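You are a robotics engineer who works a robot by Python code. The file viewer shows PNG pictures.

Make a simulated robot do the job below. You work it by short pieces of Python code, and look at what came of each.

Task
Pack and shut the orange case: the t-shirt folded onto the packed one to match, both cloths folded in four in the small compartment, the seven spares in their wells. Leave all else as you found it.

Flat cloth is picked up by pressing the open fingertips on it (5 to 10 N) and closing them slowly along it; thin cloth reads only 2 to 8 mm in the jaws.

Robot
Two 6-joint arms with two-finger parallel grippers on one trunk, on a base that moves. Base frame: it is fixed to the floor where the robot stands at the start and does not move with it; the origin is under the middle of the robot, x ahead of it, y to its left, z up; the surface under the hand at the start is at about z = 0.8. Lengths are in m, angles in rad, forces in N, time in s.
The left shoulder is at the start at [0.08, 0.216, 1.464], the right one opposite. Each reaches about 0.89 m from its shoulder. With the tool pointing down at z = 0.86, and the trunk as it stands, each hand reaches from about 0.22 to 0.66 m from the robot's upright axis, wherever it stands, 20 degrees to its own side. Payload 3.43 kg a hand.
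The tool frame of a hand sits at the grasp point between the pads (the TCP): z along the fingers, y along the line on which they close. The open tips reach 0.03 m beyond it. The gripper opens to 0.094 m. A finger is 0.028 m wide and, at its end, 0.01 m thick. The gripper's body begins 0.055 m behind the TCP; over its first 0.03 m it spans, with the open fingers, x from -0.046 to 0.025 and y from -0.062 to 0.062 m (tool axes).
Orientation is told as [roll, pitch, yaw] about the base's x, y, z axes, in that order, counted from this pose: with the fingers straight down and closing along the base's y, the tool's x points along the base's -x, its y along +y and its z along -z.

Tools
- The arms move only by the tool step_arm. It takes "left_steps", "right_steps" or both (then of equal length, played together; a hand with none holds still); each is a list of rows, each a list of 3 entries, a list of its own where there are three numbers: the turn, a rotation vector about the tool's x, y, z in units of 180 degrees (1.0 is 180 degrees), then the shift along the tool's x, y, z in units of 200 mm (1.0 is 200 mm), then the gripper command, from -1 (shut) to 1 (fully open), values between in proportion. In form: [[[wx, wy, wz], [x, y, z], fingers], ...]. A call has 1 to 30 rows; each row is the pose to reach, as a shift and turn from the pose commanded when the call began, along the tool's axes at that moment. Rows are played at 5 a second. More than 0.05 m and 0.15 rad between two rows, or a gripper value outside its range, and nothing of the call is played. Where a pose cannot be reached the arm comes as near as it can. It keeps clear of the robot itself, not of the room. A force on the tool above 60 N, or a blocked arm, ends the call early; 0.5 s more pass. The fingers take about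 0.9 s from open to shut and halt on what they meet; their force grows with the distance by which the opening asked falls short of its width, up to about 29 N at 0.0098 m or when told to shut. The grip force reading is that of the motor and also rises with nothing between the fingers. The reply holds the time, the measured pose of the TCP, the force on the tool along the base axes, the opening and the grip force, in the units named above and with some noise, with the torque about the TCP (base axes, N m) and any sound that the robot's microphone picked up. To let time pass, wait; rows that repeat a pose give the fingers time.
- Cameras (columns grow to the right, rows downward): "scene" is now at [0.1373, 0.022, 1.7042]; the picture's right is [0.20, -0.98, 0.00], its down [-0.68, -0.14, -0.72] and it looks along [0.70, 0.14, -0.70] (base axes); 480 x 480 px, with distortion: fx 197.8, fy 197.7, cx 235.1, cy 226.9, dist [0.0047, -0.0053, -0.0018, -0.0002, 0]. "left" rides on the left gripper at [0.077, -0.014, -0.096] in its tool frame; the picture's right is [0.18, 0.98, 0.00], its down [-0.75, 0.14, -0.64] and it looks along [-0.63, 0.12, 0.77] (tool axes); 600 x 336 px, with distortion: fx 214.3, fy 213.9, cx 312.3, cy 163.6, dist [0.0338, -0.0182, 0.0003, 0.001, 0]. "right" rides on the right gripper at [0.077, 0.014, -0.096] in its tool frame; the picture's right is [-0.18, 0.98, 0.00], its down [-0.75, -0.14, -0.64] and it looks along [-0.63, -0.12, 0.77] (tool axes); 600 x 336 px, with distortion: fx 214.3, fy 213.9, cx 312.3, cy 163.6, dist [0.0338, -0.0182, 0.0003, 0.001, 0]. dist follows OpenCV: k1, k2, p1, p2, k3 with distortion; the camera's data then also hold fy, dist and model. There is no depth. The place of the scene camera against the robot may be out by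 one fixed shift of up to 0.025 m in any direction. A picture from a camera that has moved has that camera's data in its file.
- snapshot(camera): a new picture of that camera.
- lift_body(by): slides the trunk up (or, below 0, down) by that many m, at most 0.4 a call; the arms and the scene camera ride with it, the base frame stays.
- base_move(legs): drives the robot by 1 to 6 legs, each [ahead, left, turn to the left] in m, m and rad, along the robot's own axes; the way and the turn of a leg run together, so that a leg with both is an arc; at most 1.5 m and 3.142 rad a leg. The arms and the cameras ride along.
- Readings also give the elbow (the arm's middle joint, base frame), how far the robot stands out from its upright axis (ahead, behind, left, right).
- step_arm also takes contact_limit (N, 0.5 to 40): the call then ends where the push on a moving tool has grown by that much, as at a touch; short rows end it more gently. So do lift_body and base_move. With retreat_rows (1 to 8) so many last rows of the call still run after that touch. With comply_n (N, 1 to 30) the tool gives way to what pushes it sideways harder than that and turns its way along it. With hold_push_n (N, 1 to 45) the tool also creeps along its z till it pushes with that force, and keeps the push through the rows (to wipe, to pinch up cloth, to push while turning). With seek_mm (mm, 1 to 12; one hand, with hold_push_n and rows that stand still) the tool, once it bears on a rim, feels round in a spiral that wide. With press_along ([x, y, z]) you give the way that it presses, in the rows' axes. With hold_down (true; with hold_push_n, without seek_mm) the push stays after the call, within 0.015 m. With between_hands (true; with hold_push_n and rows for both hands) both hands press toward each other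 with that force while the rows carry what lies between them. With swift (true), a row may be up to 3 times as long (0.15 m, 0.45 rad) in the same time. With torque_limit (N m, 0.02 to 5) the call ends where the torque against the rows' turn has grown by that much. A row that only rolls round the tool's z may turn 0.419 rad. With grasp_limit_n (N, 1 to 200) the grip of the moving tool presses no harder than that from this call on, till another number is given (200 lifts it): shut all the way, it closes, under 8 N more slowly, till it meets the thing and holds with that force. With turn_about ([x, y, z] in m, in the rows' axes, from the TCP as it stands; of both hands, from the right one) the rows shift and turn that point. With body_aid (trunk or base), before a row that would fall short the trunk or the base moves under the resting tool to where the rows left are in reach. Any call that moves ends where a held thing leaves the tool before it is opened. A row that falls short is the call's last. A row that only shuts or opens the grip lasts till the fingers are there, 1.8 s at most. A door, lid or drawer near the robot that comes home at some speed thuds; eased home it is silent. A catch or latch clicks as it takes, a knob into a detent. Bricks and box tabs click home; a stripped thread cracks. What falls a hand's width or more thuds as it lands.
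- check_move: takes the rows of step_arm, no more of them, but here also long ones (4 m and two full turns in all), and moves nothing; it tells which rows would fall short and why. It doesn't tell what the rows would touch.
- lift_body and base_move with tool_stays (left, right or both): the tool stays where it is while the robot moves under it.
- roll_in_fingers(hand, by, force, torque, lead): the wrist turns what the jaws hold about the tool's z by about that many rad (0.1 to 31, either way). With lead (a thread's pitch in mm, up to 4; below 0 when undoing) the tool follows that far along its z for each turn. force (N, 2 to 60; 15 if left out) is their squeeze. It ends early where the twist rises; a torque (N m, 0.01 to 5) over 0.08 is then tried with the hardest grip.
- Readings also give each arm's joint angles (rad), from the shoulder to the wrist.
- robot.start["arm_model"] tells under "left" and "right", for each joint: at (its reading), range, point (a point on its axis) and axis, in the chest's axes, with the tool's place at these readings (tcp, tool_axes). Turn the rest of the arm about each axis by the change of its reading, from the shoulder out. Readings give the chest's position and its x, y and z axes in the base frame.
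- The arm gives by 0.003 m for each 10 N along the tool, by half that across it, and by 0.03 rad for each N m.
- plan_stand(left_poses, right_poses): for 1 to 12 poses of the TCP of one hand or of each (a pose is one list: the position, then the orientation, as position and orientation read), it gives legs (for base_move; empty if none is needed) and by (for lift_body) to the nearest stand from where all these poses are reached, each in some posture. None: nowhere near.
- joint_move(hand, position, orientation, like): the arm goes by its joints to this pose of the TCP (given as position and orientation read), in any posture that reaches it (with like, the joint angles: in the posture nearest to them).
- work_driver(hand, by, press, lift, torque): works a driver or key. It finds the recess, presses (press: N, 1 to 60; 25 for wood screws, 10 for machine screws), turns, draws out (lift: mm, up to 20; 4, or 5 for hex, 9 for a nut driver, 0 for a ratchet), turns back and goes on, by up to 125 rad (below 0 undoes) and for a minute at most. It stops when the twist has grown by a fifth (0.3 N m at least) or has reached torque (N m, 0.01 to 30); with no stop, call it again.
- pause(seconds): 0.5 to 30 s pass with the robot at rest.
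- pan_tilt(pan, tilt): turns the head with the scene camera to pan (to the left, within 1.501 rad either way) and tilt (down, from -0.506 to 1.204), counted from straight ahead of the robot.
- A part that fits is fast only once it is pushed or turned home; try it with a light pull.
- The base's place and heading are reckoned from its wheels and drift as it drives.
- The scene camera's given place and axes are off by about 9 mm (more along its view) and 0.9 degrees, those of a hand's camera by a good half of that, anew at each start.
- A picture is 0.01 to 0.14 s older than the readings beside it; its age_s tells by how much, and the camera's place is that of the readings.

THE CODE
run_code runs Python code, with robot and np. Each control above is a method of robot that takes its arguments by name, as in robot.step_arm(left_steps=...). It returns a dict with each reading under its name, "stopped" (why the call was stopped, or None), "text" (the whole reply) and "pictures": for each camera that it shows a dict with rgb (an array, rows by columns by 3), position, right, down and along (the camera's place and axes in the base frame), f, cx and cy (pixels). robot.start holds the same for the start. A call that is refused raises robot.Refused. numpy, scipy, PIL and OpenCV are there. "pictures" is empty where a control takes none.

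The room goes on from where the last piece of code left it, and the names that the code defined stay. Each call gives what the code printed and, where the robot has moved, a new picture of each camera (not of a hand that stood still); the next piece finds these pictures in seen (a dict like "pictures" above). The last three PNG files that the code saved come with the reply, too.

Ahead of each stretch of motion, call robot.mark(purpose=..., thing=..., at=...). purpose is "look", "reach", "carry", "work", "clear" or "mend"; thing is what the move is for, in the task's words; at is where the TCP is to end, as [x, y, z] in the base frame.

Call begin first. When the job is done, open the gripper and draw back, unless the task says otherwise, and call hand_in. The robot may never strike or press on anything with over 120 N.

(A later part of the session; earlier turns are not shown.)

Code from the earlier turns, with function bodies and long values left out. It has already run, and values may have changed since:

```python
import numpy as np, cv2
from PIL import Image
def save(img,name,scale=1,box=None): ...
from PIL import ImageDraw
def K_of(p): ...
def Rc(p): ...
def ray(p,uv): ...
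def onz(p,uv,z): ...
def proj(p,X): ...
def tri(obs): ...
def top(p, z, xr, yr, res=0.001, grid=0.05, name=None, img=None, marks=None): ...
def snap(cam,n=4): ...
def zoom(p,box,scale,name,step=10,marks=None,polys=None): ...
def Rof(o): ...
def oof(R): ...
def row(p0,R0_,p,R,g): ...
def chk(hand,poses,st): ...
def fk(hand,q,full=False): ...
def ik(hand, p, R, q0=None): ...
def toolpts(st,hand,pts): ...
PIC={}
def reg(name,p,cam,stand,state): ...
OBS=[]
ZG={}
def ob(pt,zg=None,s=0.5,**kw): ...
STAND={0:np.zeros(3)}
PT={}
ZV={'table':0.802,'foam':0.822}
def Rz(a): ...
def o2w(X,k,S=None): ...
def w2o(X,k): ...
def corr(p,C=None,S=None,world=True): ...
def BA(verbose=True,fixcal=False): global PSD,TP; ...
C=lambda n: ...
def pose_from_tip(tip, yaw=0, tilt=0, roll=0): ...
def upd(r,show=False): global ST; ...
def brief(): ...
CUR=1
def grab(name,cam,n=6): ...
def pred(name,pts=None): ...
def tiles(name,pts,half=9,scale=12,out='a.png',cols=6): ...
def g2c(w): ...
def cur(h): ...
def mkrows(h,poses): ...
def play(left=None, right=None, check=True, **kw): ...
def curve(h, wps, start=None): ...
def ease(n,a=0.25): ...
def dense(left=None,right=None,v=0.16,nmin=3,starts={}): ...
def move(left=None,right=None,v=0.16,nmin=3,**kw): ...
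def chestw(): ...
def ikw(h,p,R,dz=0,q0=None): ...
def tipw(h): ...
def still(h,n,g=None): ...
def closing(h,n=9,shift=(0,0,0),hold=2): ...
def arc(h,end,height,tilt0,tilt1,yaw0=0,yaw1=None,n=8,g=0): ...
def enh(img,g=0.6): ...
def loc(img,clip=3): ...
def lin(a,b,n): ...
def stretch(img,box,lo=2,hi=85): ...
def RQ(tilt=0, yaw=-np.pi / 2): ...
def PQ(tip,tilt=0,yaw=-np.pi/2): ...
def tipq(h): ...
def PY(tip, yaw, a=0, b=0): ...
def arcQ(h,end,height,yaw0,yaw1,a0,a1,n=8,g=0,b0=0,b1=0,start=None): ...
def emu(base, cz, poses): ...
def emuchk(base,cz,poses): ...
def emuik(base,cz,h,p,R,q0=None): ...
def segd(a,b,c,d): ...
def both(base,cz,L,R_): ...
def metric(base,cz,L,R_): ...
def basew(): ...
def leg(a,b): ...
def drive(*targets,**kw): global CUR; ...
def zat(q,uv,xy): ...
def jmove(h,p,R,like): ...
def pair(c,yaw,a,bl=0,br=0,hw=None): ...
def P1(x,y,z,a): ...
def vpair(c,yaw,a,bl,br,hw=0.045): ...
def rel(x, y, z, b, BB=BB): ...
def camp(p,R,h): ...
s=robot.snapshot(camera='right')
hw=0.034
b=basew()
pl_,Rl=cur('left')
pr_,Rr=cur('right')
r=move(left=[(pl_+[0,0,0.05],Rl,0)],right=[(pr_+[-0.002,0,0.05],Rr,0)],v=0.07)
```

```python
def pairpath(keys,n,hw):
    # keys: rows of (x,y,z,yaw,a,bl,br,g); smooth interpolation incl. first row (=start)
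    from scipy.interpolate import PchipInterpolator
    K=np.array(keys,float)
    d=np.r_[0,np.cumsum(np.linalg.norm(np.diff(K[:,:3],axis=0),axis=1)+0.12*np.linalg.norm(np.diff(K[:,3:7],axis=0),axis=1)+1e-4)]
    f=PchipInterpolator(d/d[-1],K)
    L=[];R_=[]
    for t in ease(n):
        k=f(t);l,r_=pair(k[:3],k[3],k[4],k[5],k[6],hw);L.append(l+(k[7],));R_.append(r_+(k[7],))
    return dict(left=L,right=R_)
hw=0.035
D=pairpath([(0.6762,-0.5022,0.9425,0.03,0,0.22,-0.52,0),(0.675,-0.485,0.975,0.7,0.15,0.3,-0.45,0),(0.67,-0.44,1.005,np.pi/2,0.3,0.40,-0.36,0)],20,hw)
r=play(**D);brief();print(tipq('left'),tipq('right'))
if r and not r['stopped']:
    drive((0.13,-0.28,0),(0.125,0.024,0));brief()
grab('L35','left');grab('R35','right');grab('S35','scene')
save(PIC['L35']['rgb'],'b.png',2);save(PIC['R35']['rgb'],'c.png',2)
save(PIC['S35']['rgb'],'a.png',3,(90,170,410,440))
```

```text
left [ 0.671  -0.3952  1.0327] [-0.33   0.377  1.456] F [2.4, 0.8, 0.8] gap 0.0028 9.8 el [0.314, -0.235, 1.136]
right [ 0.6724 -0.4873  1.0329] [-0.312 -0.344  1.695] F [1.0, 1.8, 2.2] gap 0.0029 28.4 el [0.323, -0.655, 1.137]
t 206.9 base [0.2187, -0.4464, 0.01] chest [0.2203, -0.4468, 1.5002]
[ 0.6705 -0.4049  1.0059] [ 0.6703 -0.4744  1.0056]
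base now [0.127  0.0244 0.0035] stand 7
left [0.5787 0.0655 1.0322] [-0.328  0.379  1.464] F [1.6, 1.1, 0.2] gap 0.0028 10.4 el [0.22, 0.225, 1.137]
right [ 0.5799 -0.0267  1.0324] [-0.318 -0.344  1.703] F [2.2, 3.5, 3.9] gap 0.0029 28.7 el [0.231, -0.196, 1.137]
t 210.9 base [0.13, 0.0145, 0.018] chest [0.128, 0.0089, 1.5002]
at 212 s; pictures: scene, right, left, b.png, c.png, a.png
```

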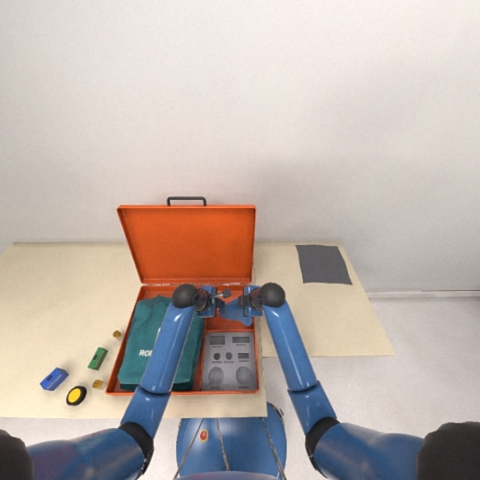

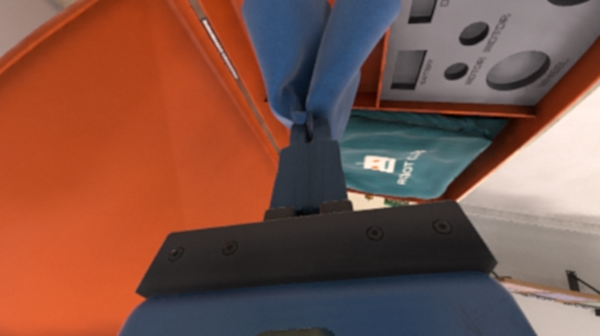

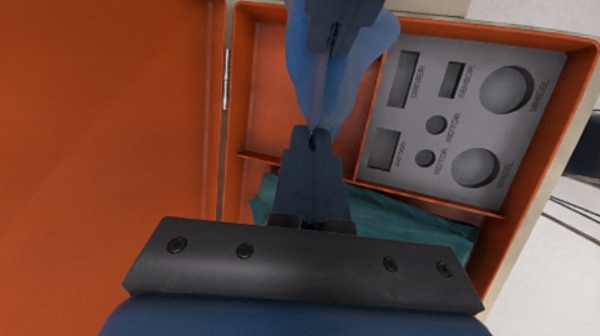

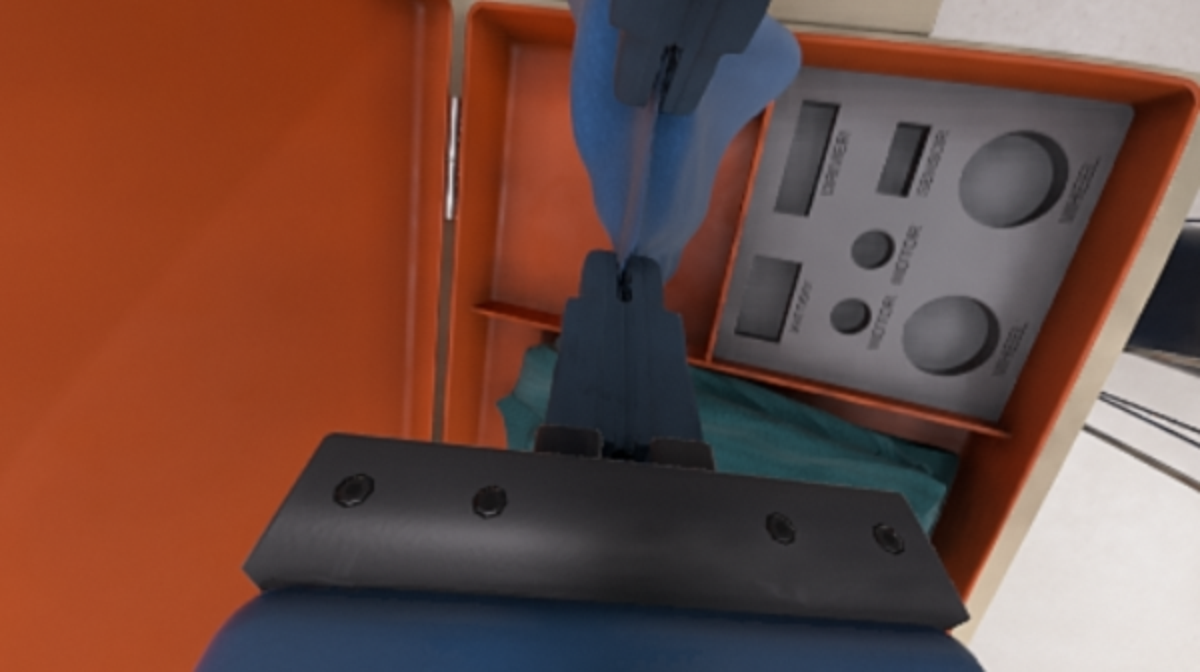

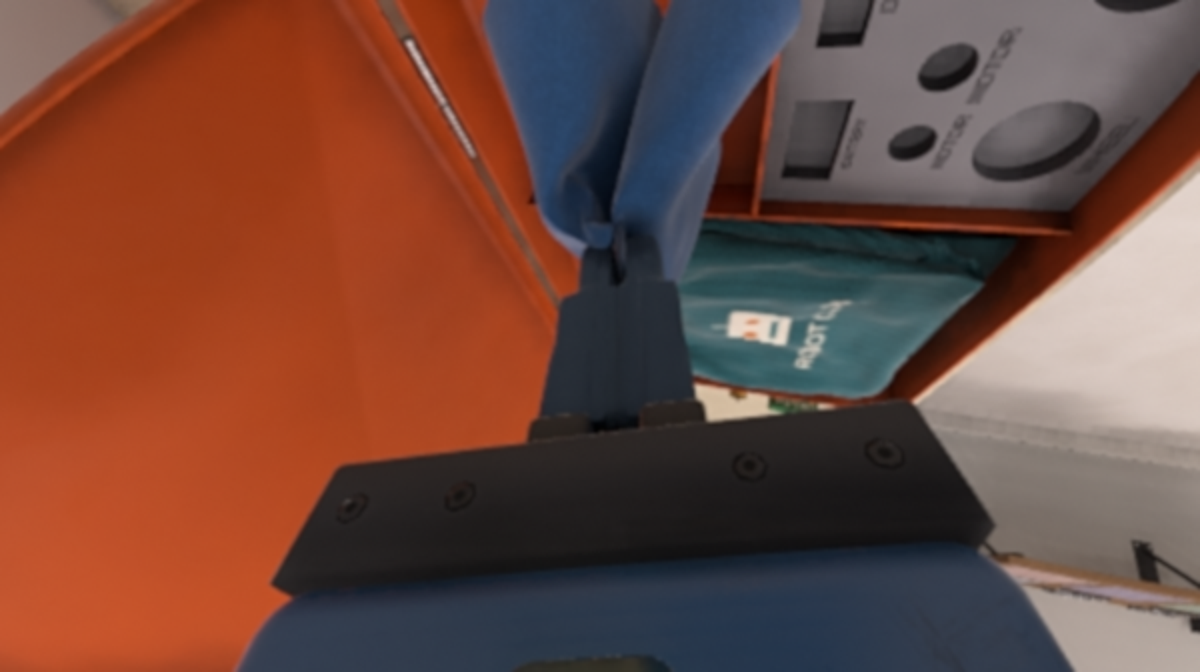

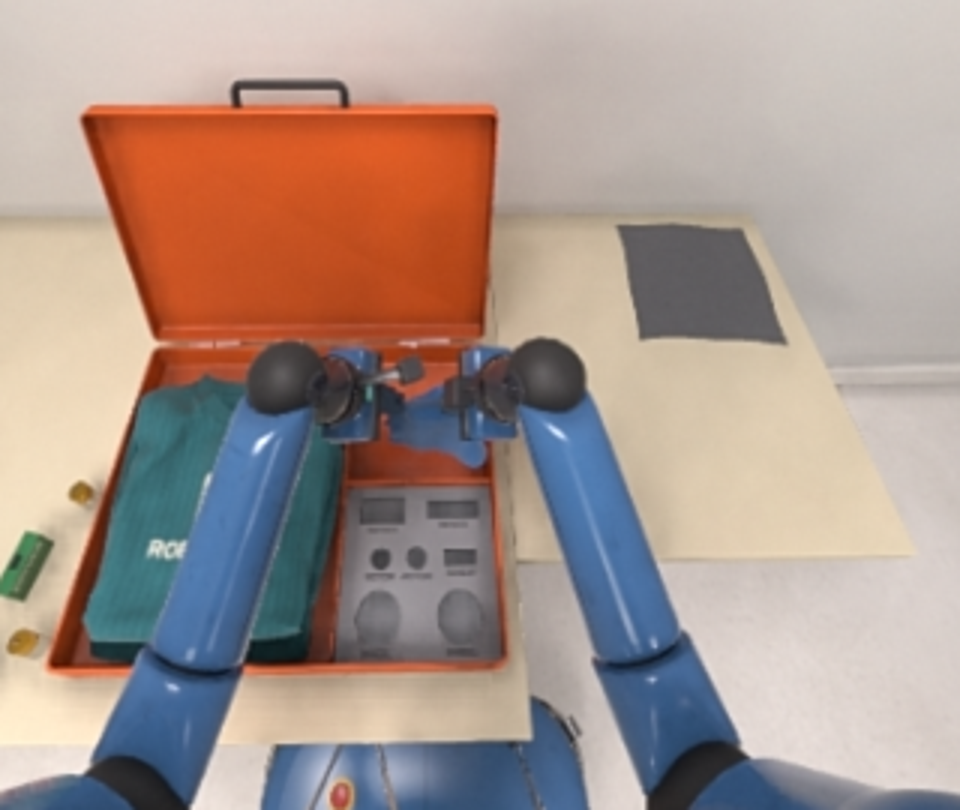

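```python
tiles('S35',pred('S35',['tab nr','tab2 nr','gr nl','gr nr','gr fl','gr fr','tab fl','wheel1 top']),half=8,scale=12,out='a.png',cols=4)
zoom(enh(PIC['L35']['rgb']) if False else PIC['L35']['rgb'],(345,20,580,230),5,'b.png',10)
zoom(PIC['R35']['rgb'],(370,0,580,125),5,'c.png',10)
```

```text
at 212 s; pictures: a.png, b.png, c.png
```

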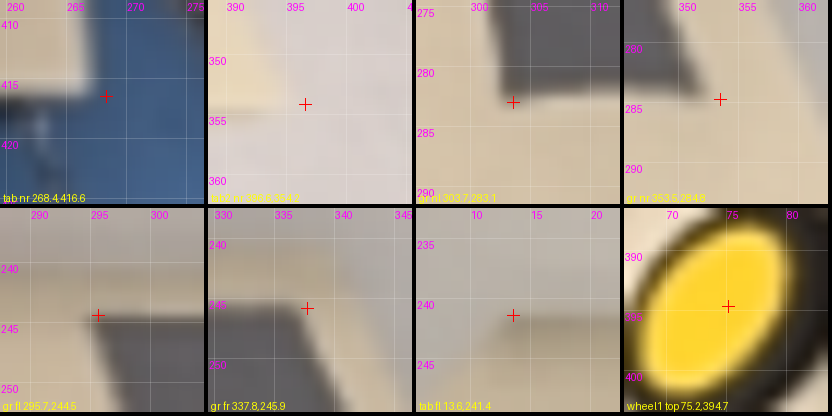

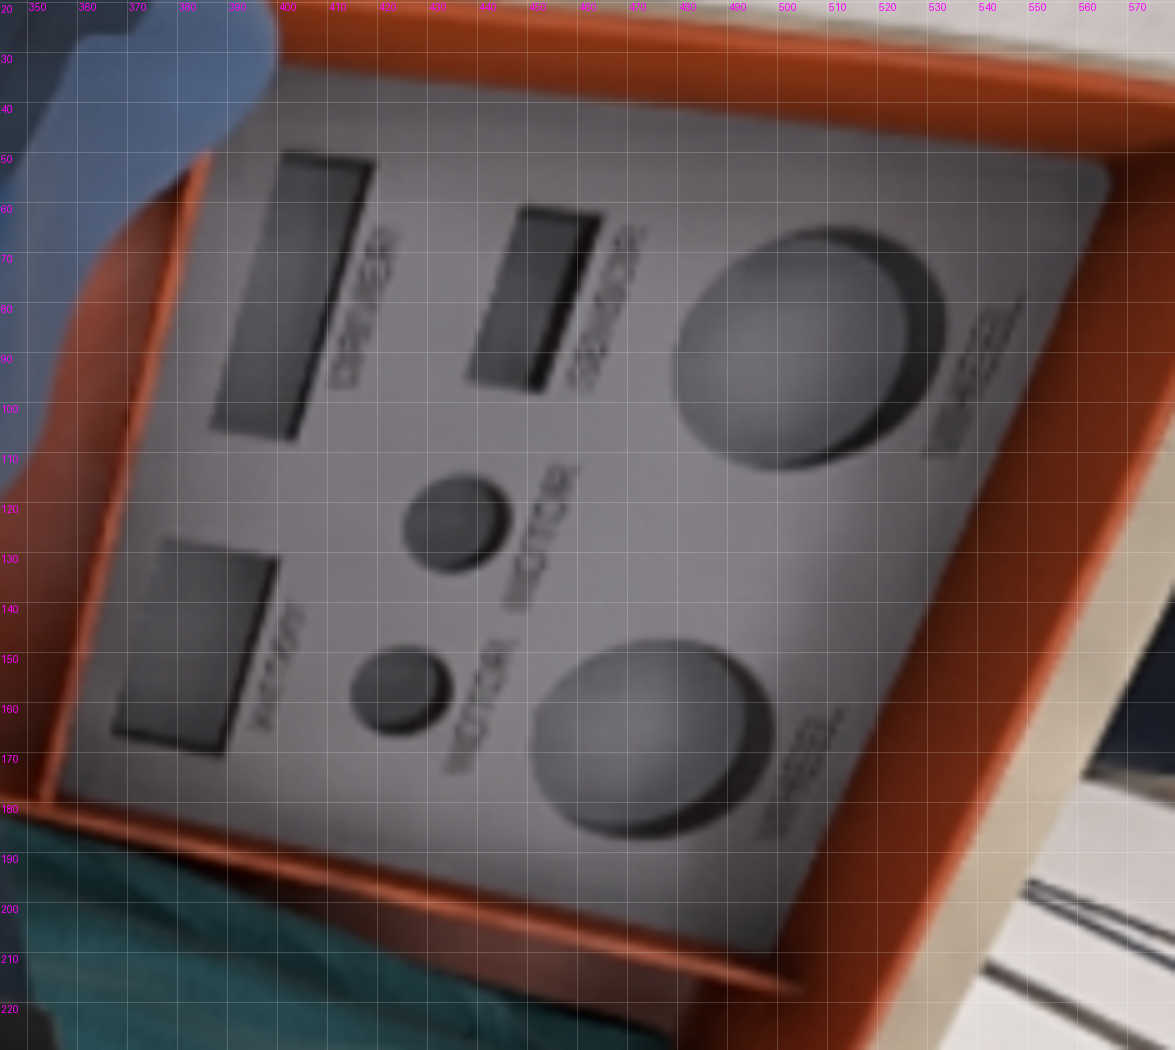

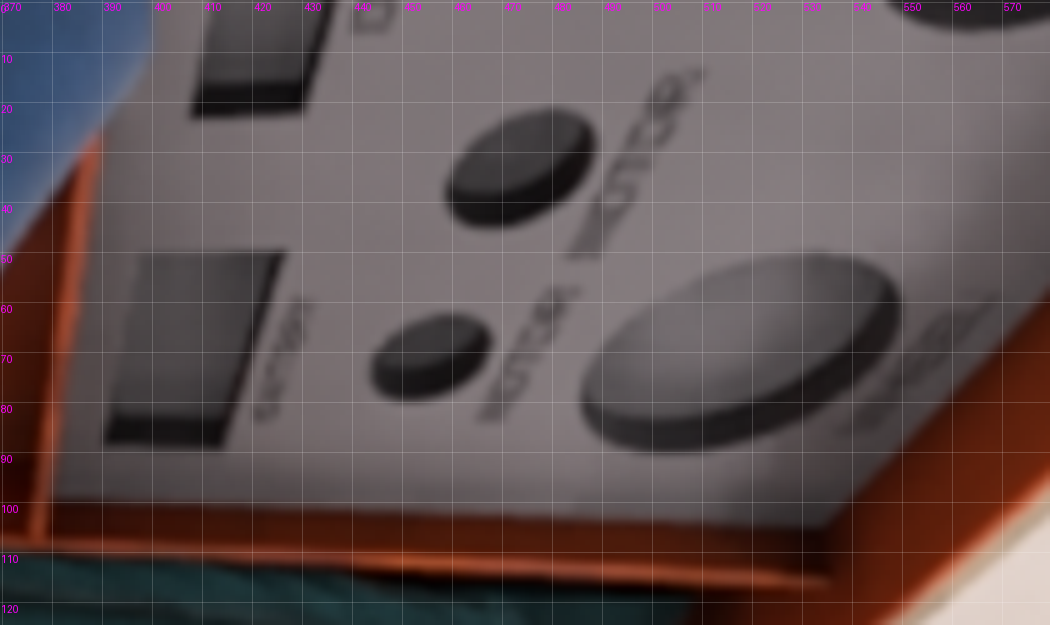

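```python
print(ZV,{k:v for k,v in ZG.items() if k[:3] in('mot','bat','drv','sen')})
ob('tab nr',S35=(266.9,416.7));ob('gr nl',S35=(302.8,283.2));ob('gr nr',S35=(352.3,284.7));ob('gr fl',S35=(294.6,244.6));ob('gr fr',S35=(337.0,245.7));ob('wheel1 top',S35=(73.95,394.95));ob('tab2 nr',s=1.0,S35=(395.3,354.4))
zf=ZG['motL']
ob('drv2 fr',zf,L35=(401.1,49.5));ob('drv2 nr',zf,L35=(419.9,51.7));ob('drv2 fl',zf,L35=(386.1,105.5),R35=(407.3,23.7));ob('drv2 nl',zf,L35=(403.9,107.9),R35=(430.5,22.5))
ob('bat2 fr',zf,L35=(376.9,126.9),R35=(397.3,49.9));ob('bat2 nr',zf,L35=(400.7,131.1),R35=(427.1,49.3));ob('bat2 fl',zf,L35=(366.3,166.9),R35=(390.1,88.5));ob('bat2 nl',zf,L35=(389.3,171.1),R35=(414.3,89.7))
ob('sens2 fr',zf,L35=(448.3,60.5));ob('sens2 nr',zf,L35=(465.5,62.3));ob('sens2 fl',zf,L35=(437.5,96.1));ob('sens2 nl',zf,L35=(453.3,98.3))
ob('mot2R',zf,L35=(436,124.3),R35=(473.6,33.1),S35=(228.4,355.3));ob('mot2L',zf,L35=(424.8,157.7),R35=(455.7,71.1),S35=(216.6,355.8))
BA(False)
print(STAND[CUR],basew())
for n in('L35','R35','S35'):
    print(n,[(o[1],np.round(proj(C(n),PT[o[1]])[0]-o[2],1).tolist()) for o in OBS if o[0]==n])
print({k:np.round(v,4).tolist() for k,v in PT.items() if k[:3] in('mot','bat','drv','sen')})
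top(C('L35'),0.804,(0.50,0.78),(-0.12,0.16),0.0004,0.02,'a.png')
top(C('L35'),0.8195,(0.32,0.58),(-0.11,0.15),0.0003,0.01,'b.png')
print(tipq('left'),tipq('right'))
```

```text
{'table': np.float64(0.8008567287378681), 'foam': np.float64(0.8202633909711925)} {'sens nr': 'foam', 'sens nl': 'foam', 'sens fl': 'foam', 'sens fr': 'foam', 'drv nr': 'foam', 'drv fr': 'foam', 'bat nl': 'foam', 'bat fl': 'foam', 'motL': 'foam', 'motR': 'foam'}
[-0.0029  0.0049 -0.0153] [0.1271 0.0194 0.0027]
L35 [('drv2 fr', [0.0, -0.0]), ('drv2 nr', [0.0, -0.0]), ('drv2 fl', [0.1, 0.1]), ('drv2 nl', [-0.1, 0.3]), ('bat2 fr', [-0.1, -0.0]), ('bat2 nr', [0.1, 0.1]), ('bat2 fl', [0.2, -0.2]), ('bat2 nl', [-0.1, 0.3]), ('sens2 fr', [0.0, -0.0]), ('sens2 nr', [0.0, -0.0]), ('sens2 fl', [0.0, -0.0]), ('sens2 nl', [0.0, -0.0]), ('mot2R', [0.1, -0.1]), ('mot2L', [0.1, 0.0])]
R35 [('drv2 fl', [-0.1, -0.1]), ('drv2 nl', [0.1, -0.2]), ('bat2 fr', [0.1, 0.0]), ('bat2 nr', [-0.1, -0.1]), ('bat2 fl', [-0.2, 0.2]), ('bat2 nl', [0.1, -0.4]), ('mot2R', [-0.1, 0.1]), ('mot2L', [-0.0, -0.1])]
S35 [('tab nr', [0.0, -0.0]), ('gr nl', [-0.1, -0.1]), ('gr nr', [0.2, 0.0]), ('gr fl', [0.2, -0.1]), ('gr fr', [-0.1, 0.1]), ('wheel1 top', [-0.1, -0.0]), ('tab2 nr', [0.1, -0.2]), ('mot2R', [-0.1, 0.1]), ('mot2L', [-0.3, -0.2])]
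{'bat fl': [0.5239, 0.0995, 0.8216], 'bat nl': [0.4918, 0.0995, 0.8214], 'drv fr': [0.5208, -0.0648, 0.8209], 'drv nr': [0.4971, -0.065, 0.8212], 'motL': [0.45, 0.0689, 0.8213], 'motR': [0.4499, 0.0209, 0.8214], 'sens fl': [0.4601, -0.0158, 0.8213], 'sens fr': [0.4602, -0.0592, 0.8211], 'sens nl': [0.4413, -0.016, 0.8211], 'sens nr': [0.441, -0.0591, 0.8214], 'bat2 fl': [0.5279, 0.1078, 0.8211], 'bat2 fr': [0.5282, 0.0459, 0.8213], 'bat2 nl': [0.4942, 0.1071, 0.8216], 'bat2 nr': [0.4945, 0.0455, 0.8213], 'drv2 fl': [0.5232, 0.0147, 0.8213], 'drv2 fr': [0.5237, -0.0572, 0.8213], 'drv2 nl': [0.4996, 0.0141, 0.8216], 'drv2 nr': [0.5002, -0.0574, 0.8213], 'mot2L': [0.4528, 0.0758, 0.8213], 'mot2R': [0.4532, 0.0276, 0.8212], 'sens2 fl': [0.4629, -0.008, 0.8213], 'sens2 fr': [0.4641, -0.0515, 0.8213], 'sens2 nl': [0.4436, -0.0083, 0.8213], 'sens2 nr': [0.4442, -0.052, 0.8213]}
[0.585  0.0517 1.0054] [ 0.5846 -0.0179  1.0051]
at 212 s; pictures: a.png, b.png
```

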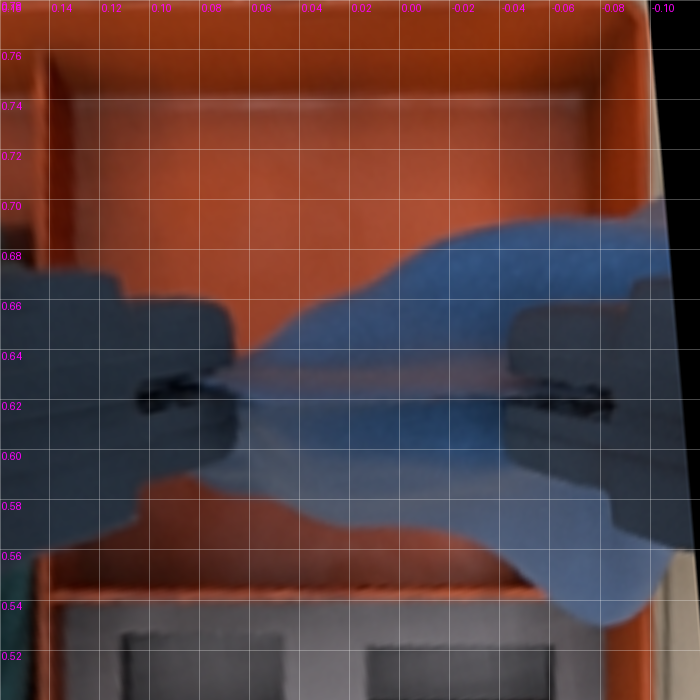

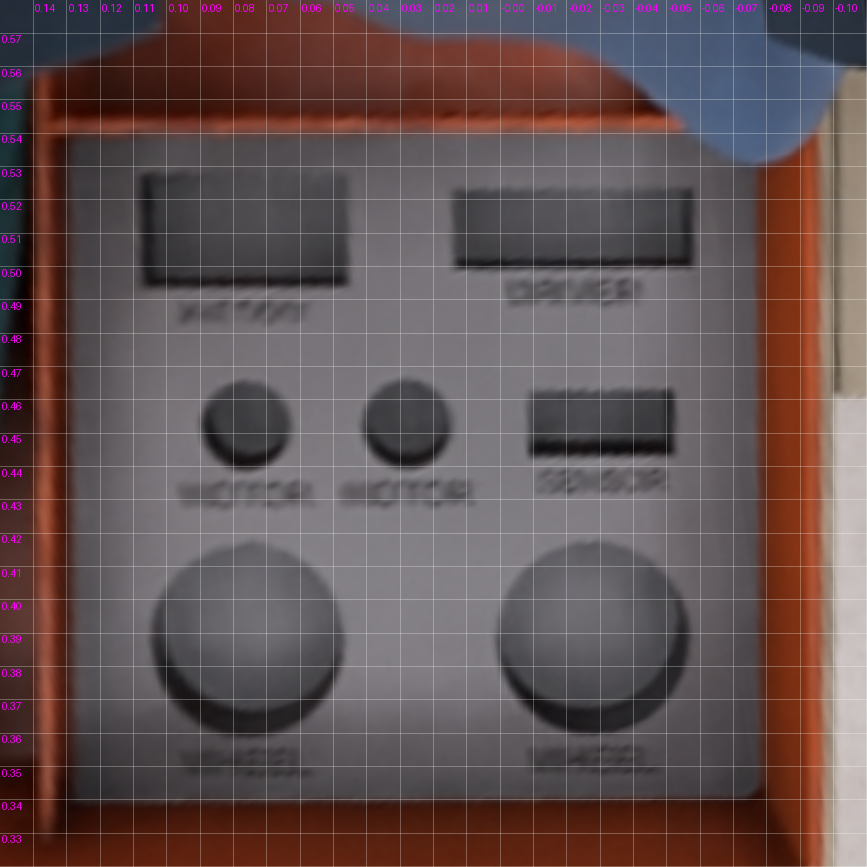

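```python
for n in('L35','R35','S35'): print(n,np.round(C(n)['position'],3))
print(tri([(C('L35'),(400,27)),(C('S35'),(249.5,324.5))]))
print(tri([(C('L35'),(398,30)),(C('R35'),(399,3))]))
# visual hull from blue masks
def bluemask(im):
    f=im.astype(float);r_,g_,b_=f[...,0],f[...,1],f[...,2]
    return (b_>r_*1.02)
xs=np.arange(0.50,0.68,0.002);ys=np.arange(-0.10,0.12,0.002)
X,Y=np.meshgrid(xs[::-1],ys[::-1],indexing='ij')
outs=[]
for z in(0.89,0.91,0.93,0.95,0.97,0.99):
    P_=np.c_[X.ravel(),Y.ravel(),np.full(X.size,z)];acc=np.zeros(X.shape+(3,))
    for i,n in enumerate(('L35','R35','S35')):
        im=PIC[n]['rgb'].astype(float);m=((im[...,2]>im[...,0]*1.12)&(im[...,2]>im[...,1]*1.05))|(im.max(2)<55)
        uv=proj(C(n),P_);u=np.round(uv[:,0]).astype(int);v=np.round(uv[:,1]).astype(int)
        ins=(u>=0)&(u<im.shape[1])&(v>=0)&(v<im.shape[0])
        val=np.full(len(u),0.6);val[ins]=m[v[ins],u[ins]]
        acc[...,i]=val.reshape(X.shape)
    I=Image.fromarray((acc*255).astype(np.uint8)).resize((X.shape[1]*4,X.shape[0]*4),0);Dd=ImageDraw.Draw(I)
    for x in(0.52,0.56,0.6,0.64):Dd.line([(0,(0.68-x)/0.0005),(I.width,(0.68-x)/0.0005)],fill=(128,128,128));Dd.text((0,(0.68-x)/0.0005),str(x),fill=(255,128,0))
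    for y in(-0.05,0,0.05,0.1):Dd.line([((0.12-y)/0.0005,0),((0.12-y)/0.0005,I.height)],fill=(128,128,128));Dd.text(((0.12-y)/0.0005,0),str(y),fill=(255,128,0))
    Dd.text((200,340),'z=%.2f'%z,fill=(255,128,0));outs.append(np.array(I))
Image.fromarray(np.vstack([np.hstack(outs[:3]),np.hstack(outs[3:])])).save('a.png')
```

```text
L35 [0.554 0.026 1.152]
R35 [ 0.545 -0.135  1.091]
S35 [0.268 0.01  1.751]
(array([ 0.5395, -0.0553,  0.9108]), [array([-0.7, -3. ]), array([-0.5,  0.4])])
(array([ 0.5391, -0.0499,  0.9121]), [array([0.2, 0. ]), array([-0.3,  0. ])])
at 212 s; pictures: a.png
```

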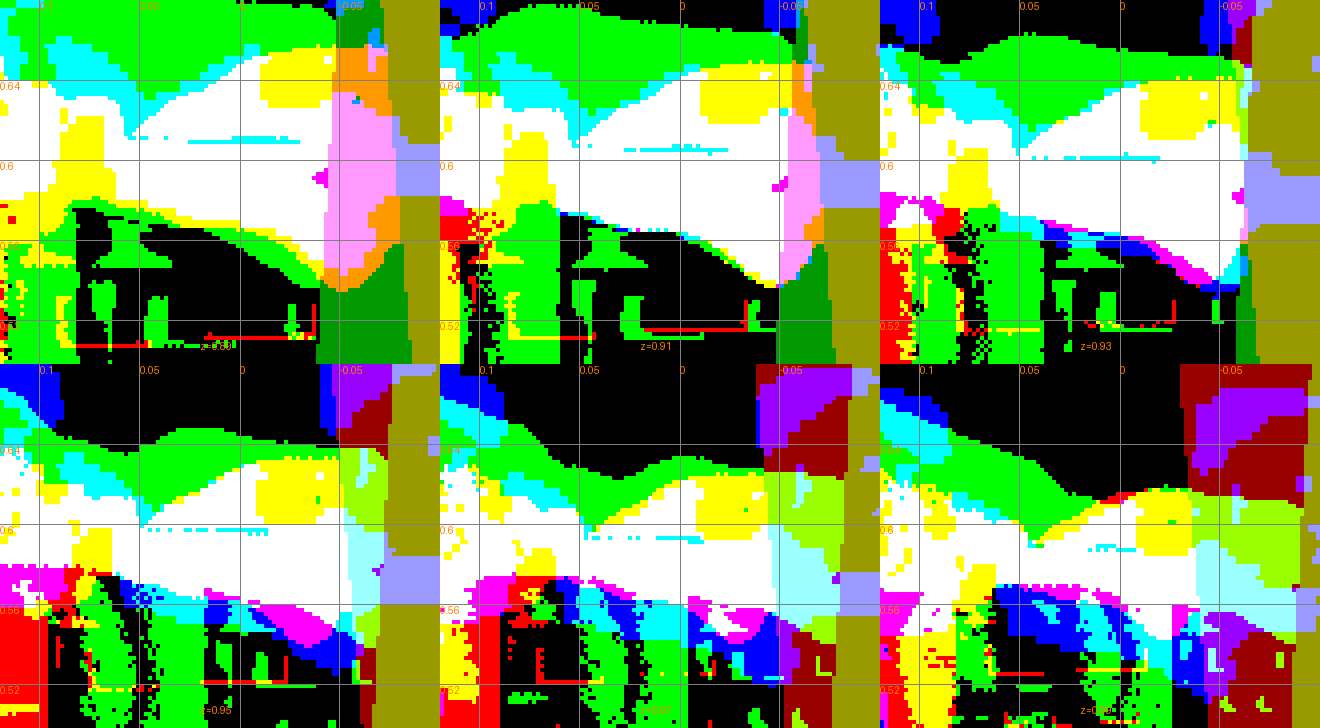

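```python
H=np.pi/2;yc=0.026
c0=(tipq('left')+tipq('right'))/2
keys=[(c0[0],c0[1],c0[2],H+0.005,0.3,0.40,-0.36,0),(0.49,yc,0.985,H,0.2,0.40,-0.36,0),(0.435,yc,0.945,H,0.1,0.40,-0.36,0),(0.476,yc,0.907,H,0.0,0.40,-0.36,0),(0.51,yc,0.911,H,-0.08,0.40,-0.36,0),(0.548,yc,0.912,H,-0.15,0.40,-0.36,0),(0.592,yc,0.89,H,-0.15,0.40,-0.36,0),(0.632,yc,0.862,H,-0.12,0.40,-0.36,0),(0.664,yc,0.835,H,-0.08,0.40,-0.36,0)]
for k in keys[2::2]: print(np.round(metric(basew(),1.5,*pair(k[:3],k[3],k[4],k[5],k[6],hw)),3))
D=pairpath(keys,28,hw)
r=play(**D);brief();print(tipq('left'),tipq('right'))
grab('L36','left');grab('R36','right');grab('S36','scene')
save(PIC['L36']['rgb'],'b.png',2);save(PIC['R36']['rgb'],'c.png',2)
save(PIC['S36']['rgb'],'a.png',6,(160,250,310,400))
```

```text
[0.    0.093 2.089 1.49 ]
[0.    0.093 1.724 1.626]
[0.    0.093 1.325 1.597]
[0.    0.093 0.762 1.263]
left [0.6681 0.0784 0.8627] [0.087 0.401 1.623] F [1.3, 1.6, 1.3] gap 0.0028 9.3 el [0.398, 0.201, 1.194]
right [ 0.6698 -0.0141  0.8633] [ 0.084 -0.358  1.555] F [0.7, 2.9, 2.7] gap 0.0029 29.0 el [0.407, -0.154, 1.196]
t 217.6 base [0.13, 0.0148, 0.018] chest [0.1283, 0.0121, 1.5002]
[0.6639 0.0631 0.8347] [ 0.6642 -0.0067  0.8348]
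at 218 s; pictures: scene, right, left, b.png, c.png, a.png
```

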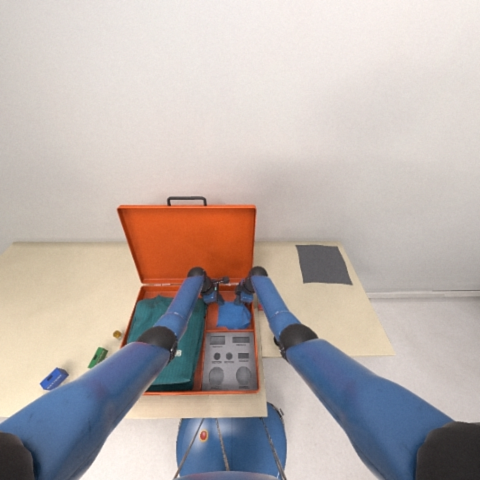

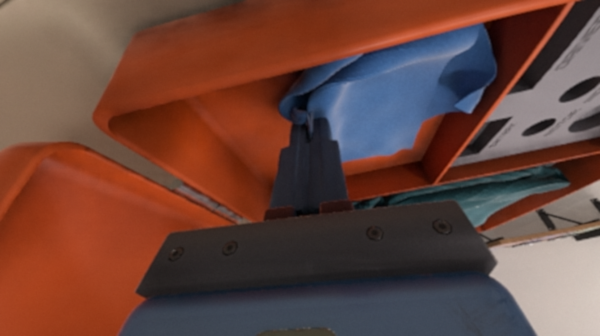

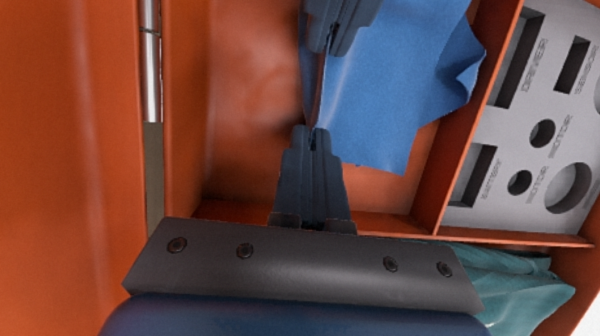

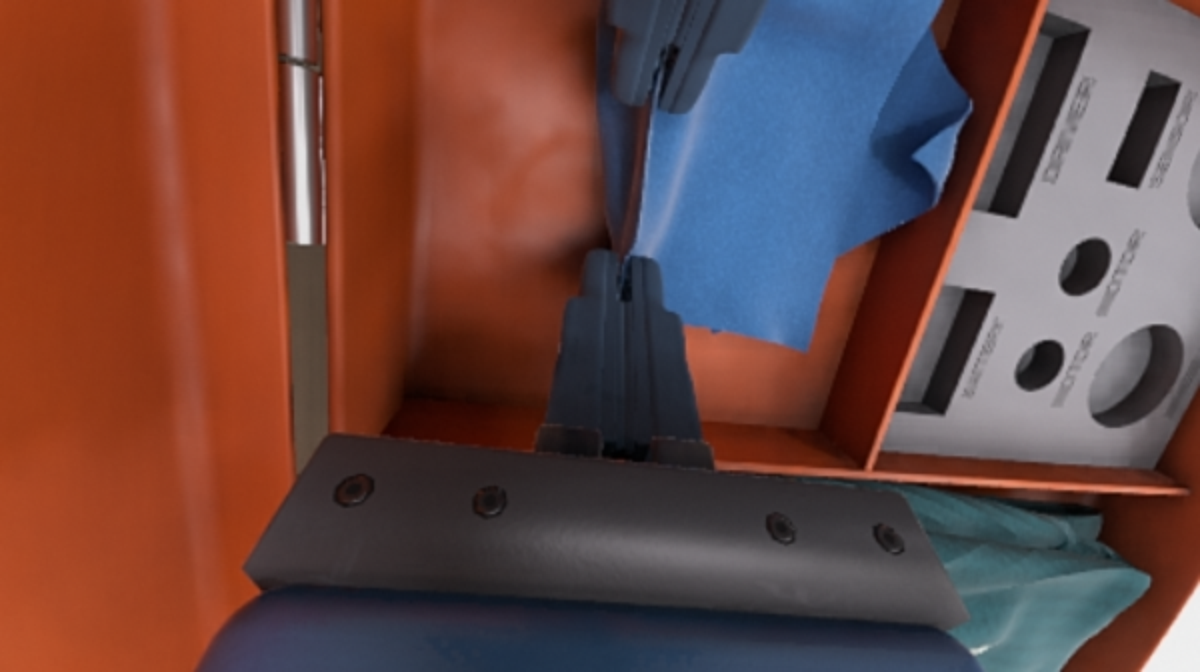

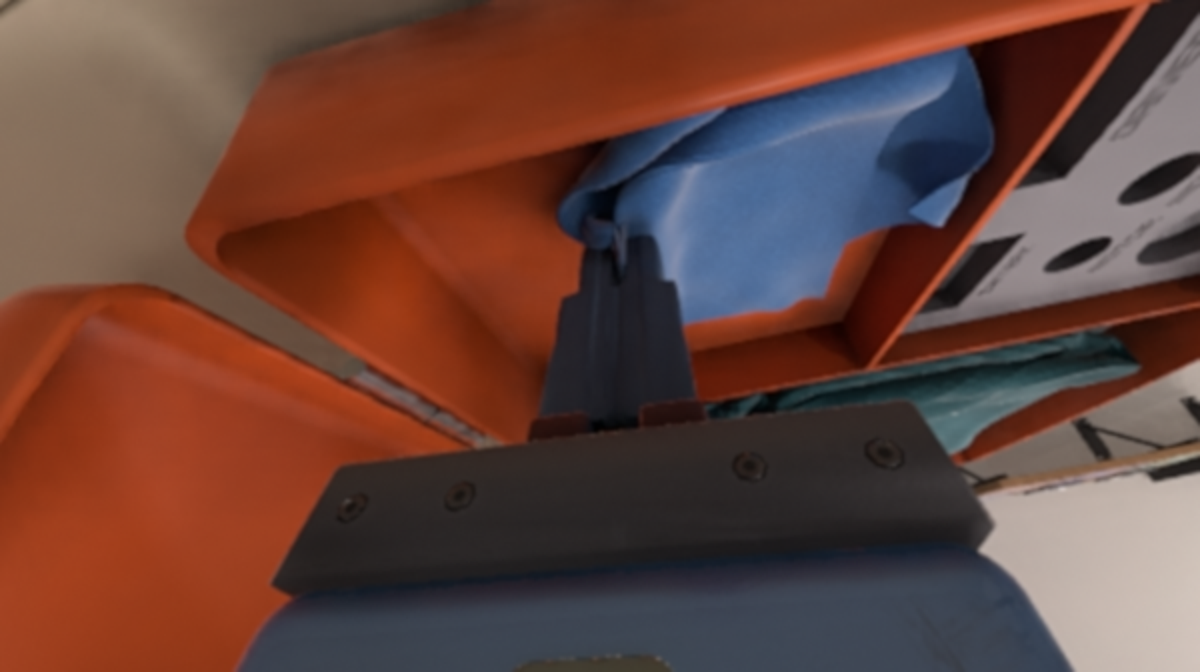

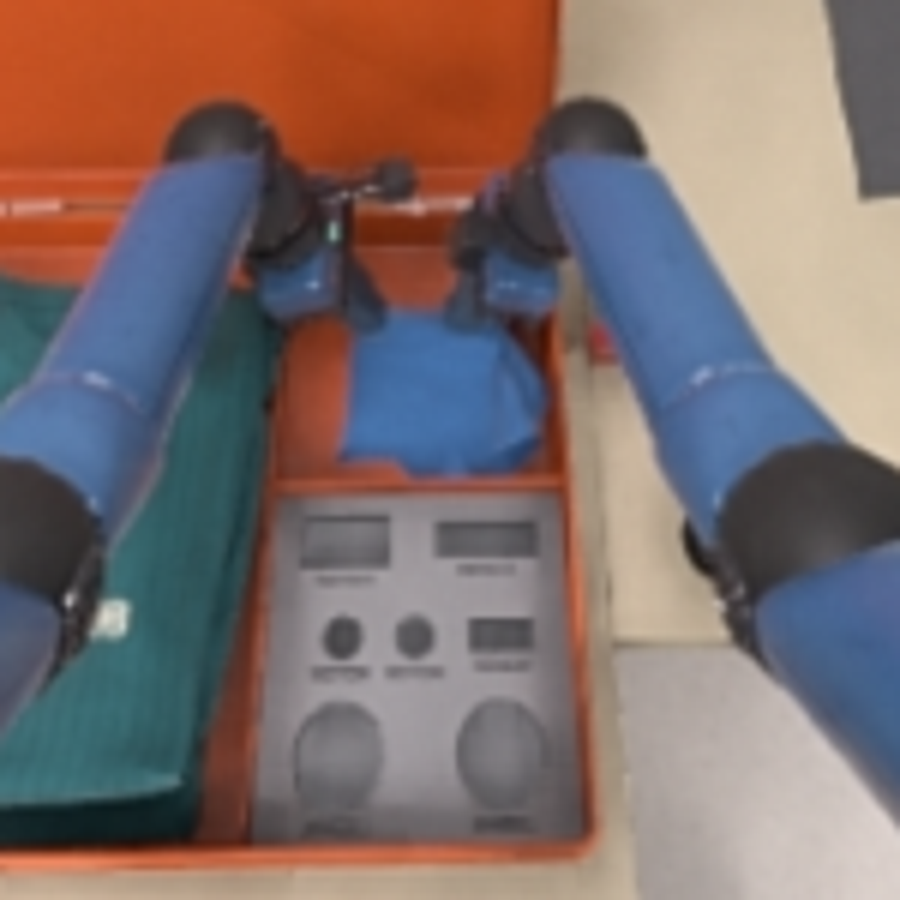

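```python
top(C('L36'),0.808,(0.52,0.76),(-0.10,0.14),0.0003,0.02,'a.png')
top(C('S36'),0.812,(0.52,0.76),(-0.10,0.14),0.0003,0.02,'b.png')
zoom(PIC['R36']['rgb'],(270,10,510,170),5,'c.png',10)
print(tri([(C('L36'),(486,52)),(C('R36'),(497,70))]))
print(tri([(C('L36'),(457,78)),(C('R36'),(455,106))]))
print(tri([(C('L36'),(404,176)),(C('R36'),(411,148))]))
print(tri([(C('L36'),(467,14)),(C('R36'),(483,24))]))
```

```text
(array([ 0.5452, -0.0192,  0.8278]), [array([ 0.2, -0. ]), array([-0.2, -0. ])])
(array([0.5637, 0.0025, 0.8311]), [array([0.6, 0. ]), array([-0.6, -0.1])])
(array([0.5661, 0.0877, 0.8096]), [array([-0.6, -0.2]), array([0.5, 0.1])])
(array([ 0.56  , -0.0442,  0.8156]), [array([ 1.2, -0.1]), array([-1.5, -0.1])])
at 218 s; pictures: a.png, b.png, c.png
```

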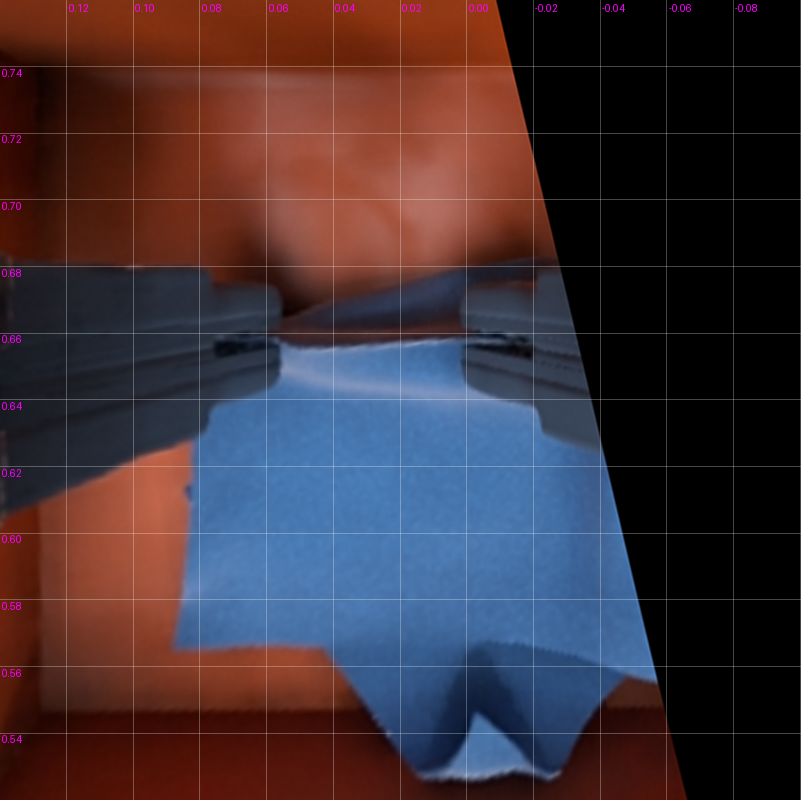

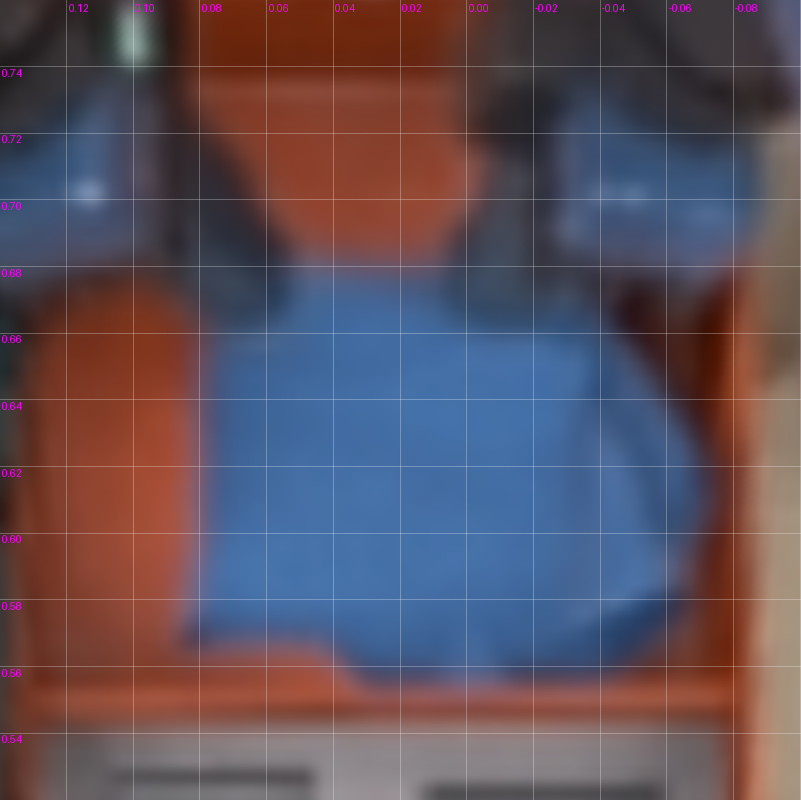

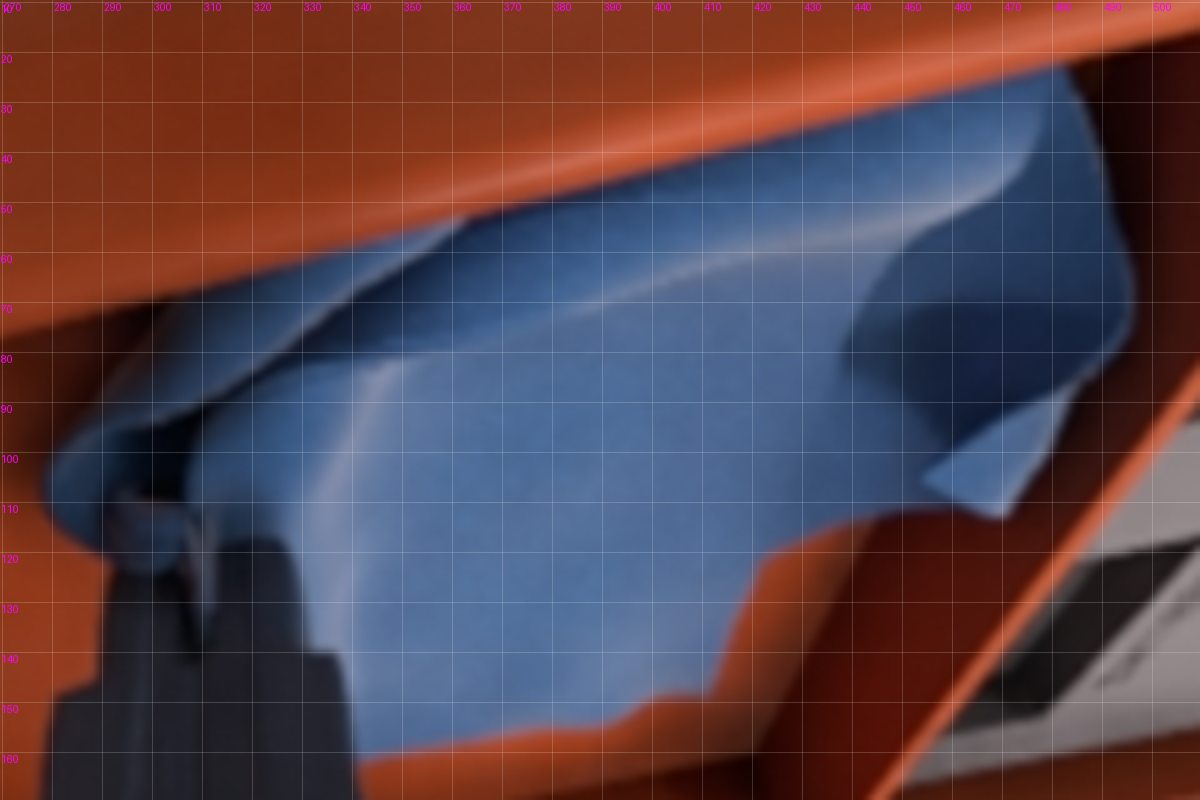

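```python
p=snap('left',12);q=snap('right',12)
def hp(im,box,s=4,gain=6):
    f=im.astype(np.float32).mean(2);h=cv2.GaussianBlur(f,(0,0),0.8)-cv2.GaussianBlur(f,(0,0),s)
    o=np.clip(128+gain*h,0,255).astype(np.uint8);return np.dstack([o]*3)
zoom(hp(p['rgb'],None,4,10),(290,0,500,190),5,'a.png',10)
zoom(p['rgb'],(290,0,500,190),5,'b.png',10)
zoom(hp(q['rgb'],None,4,10),(270,10,510,170),5,'c.png',10)
```

```text
at 218 s; pictures: a.png, b.png, c.png
```

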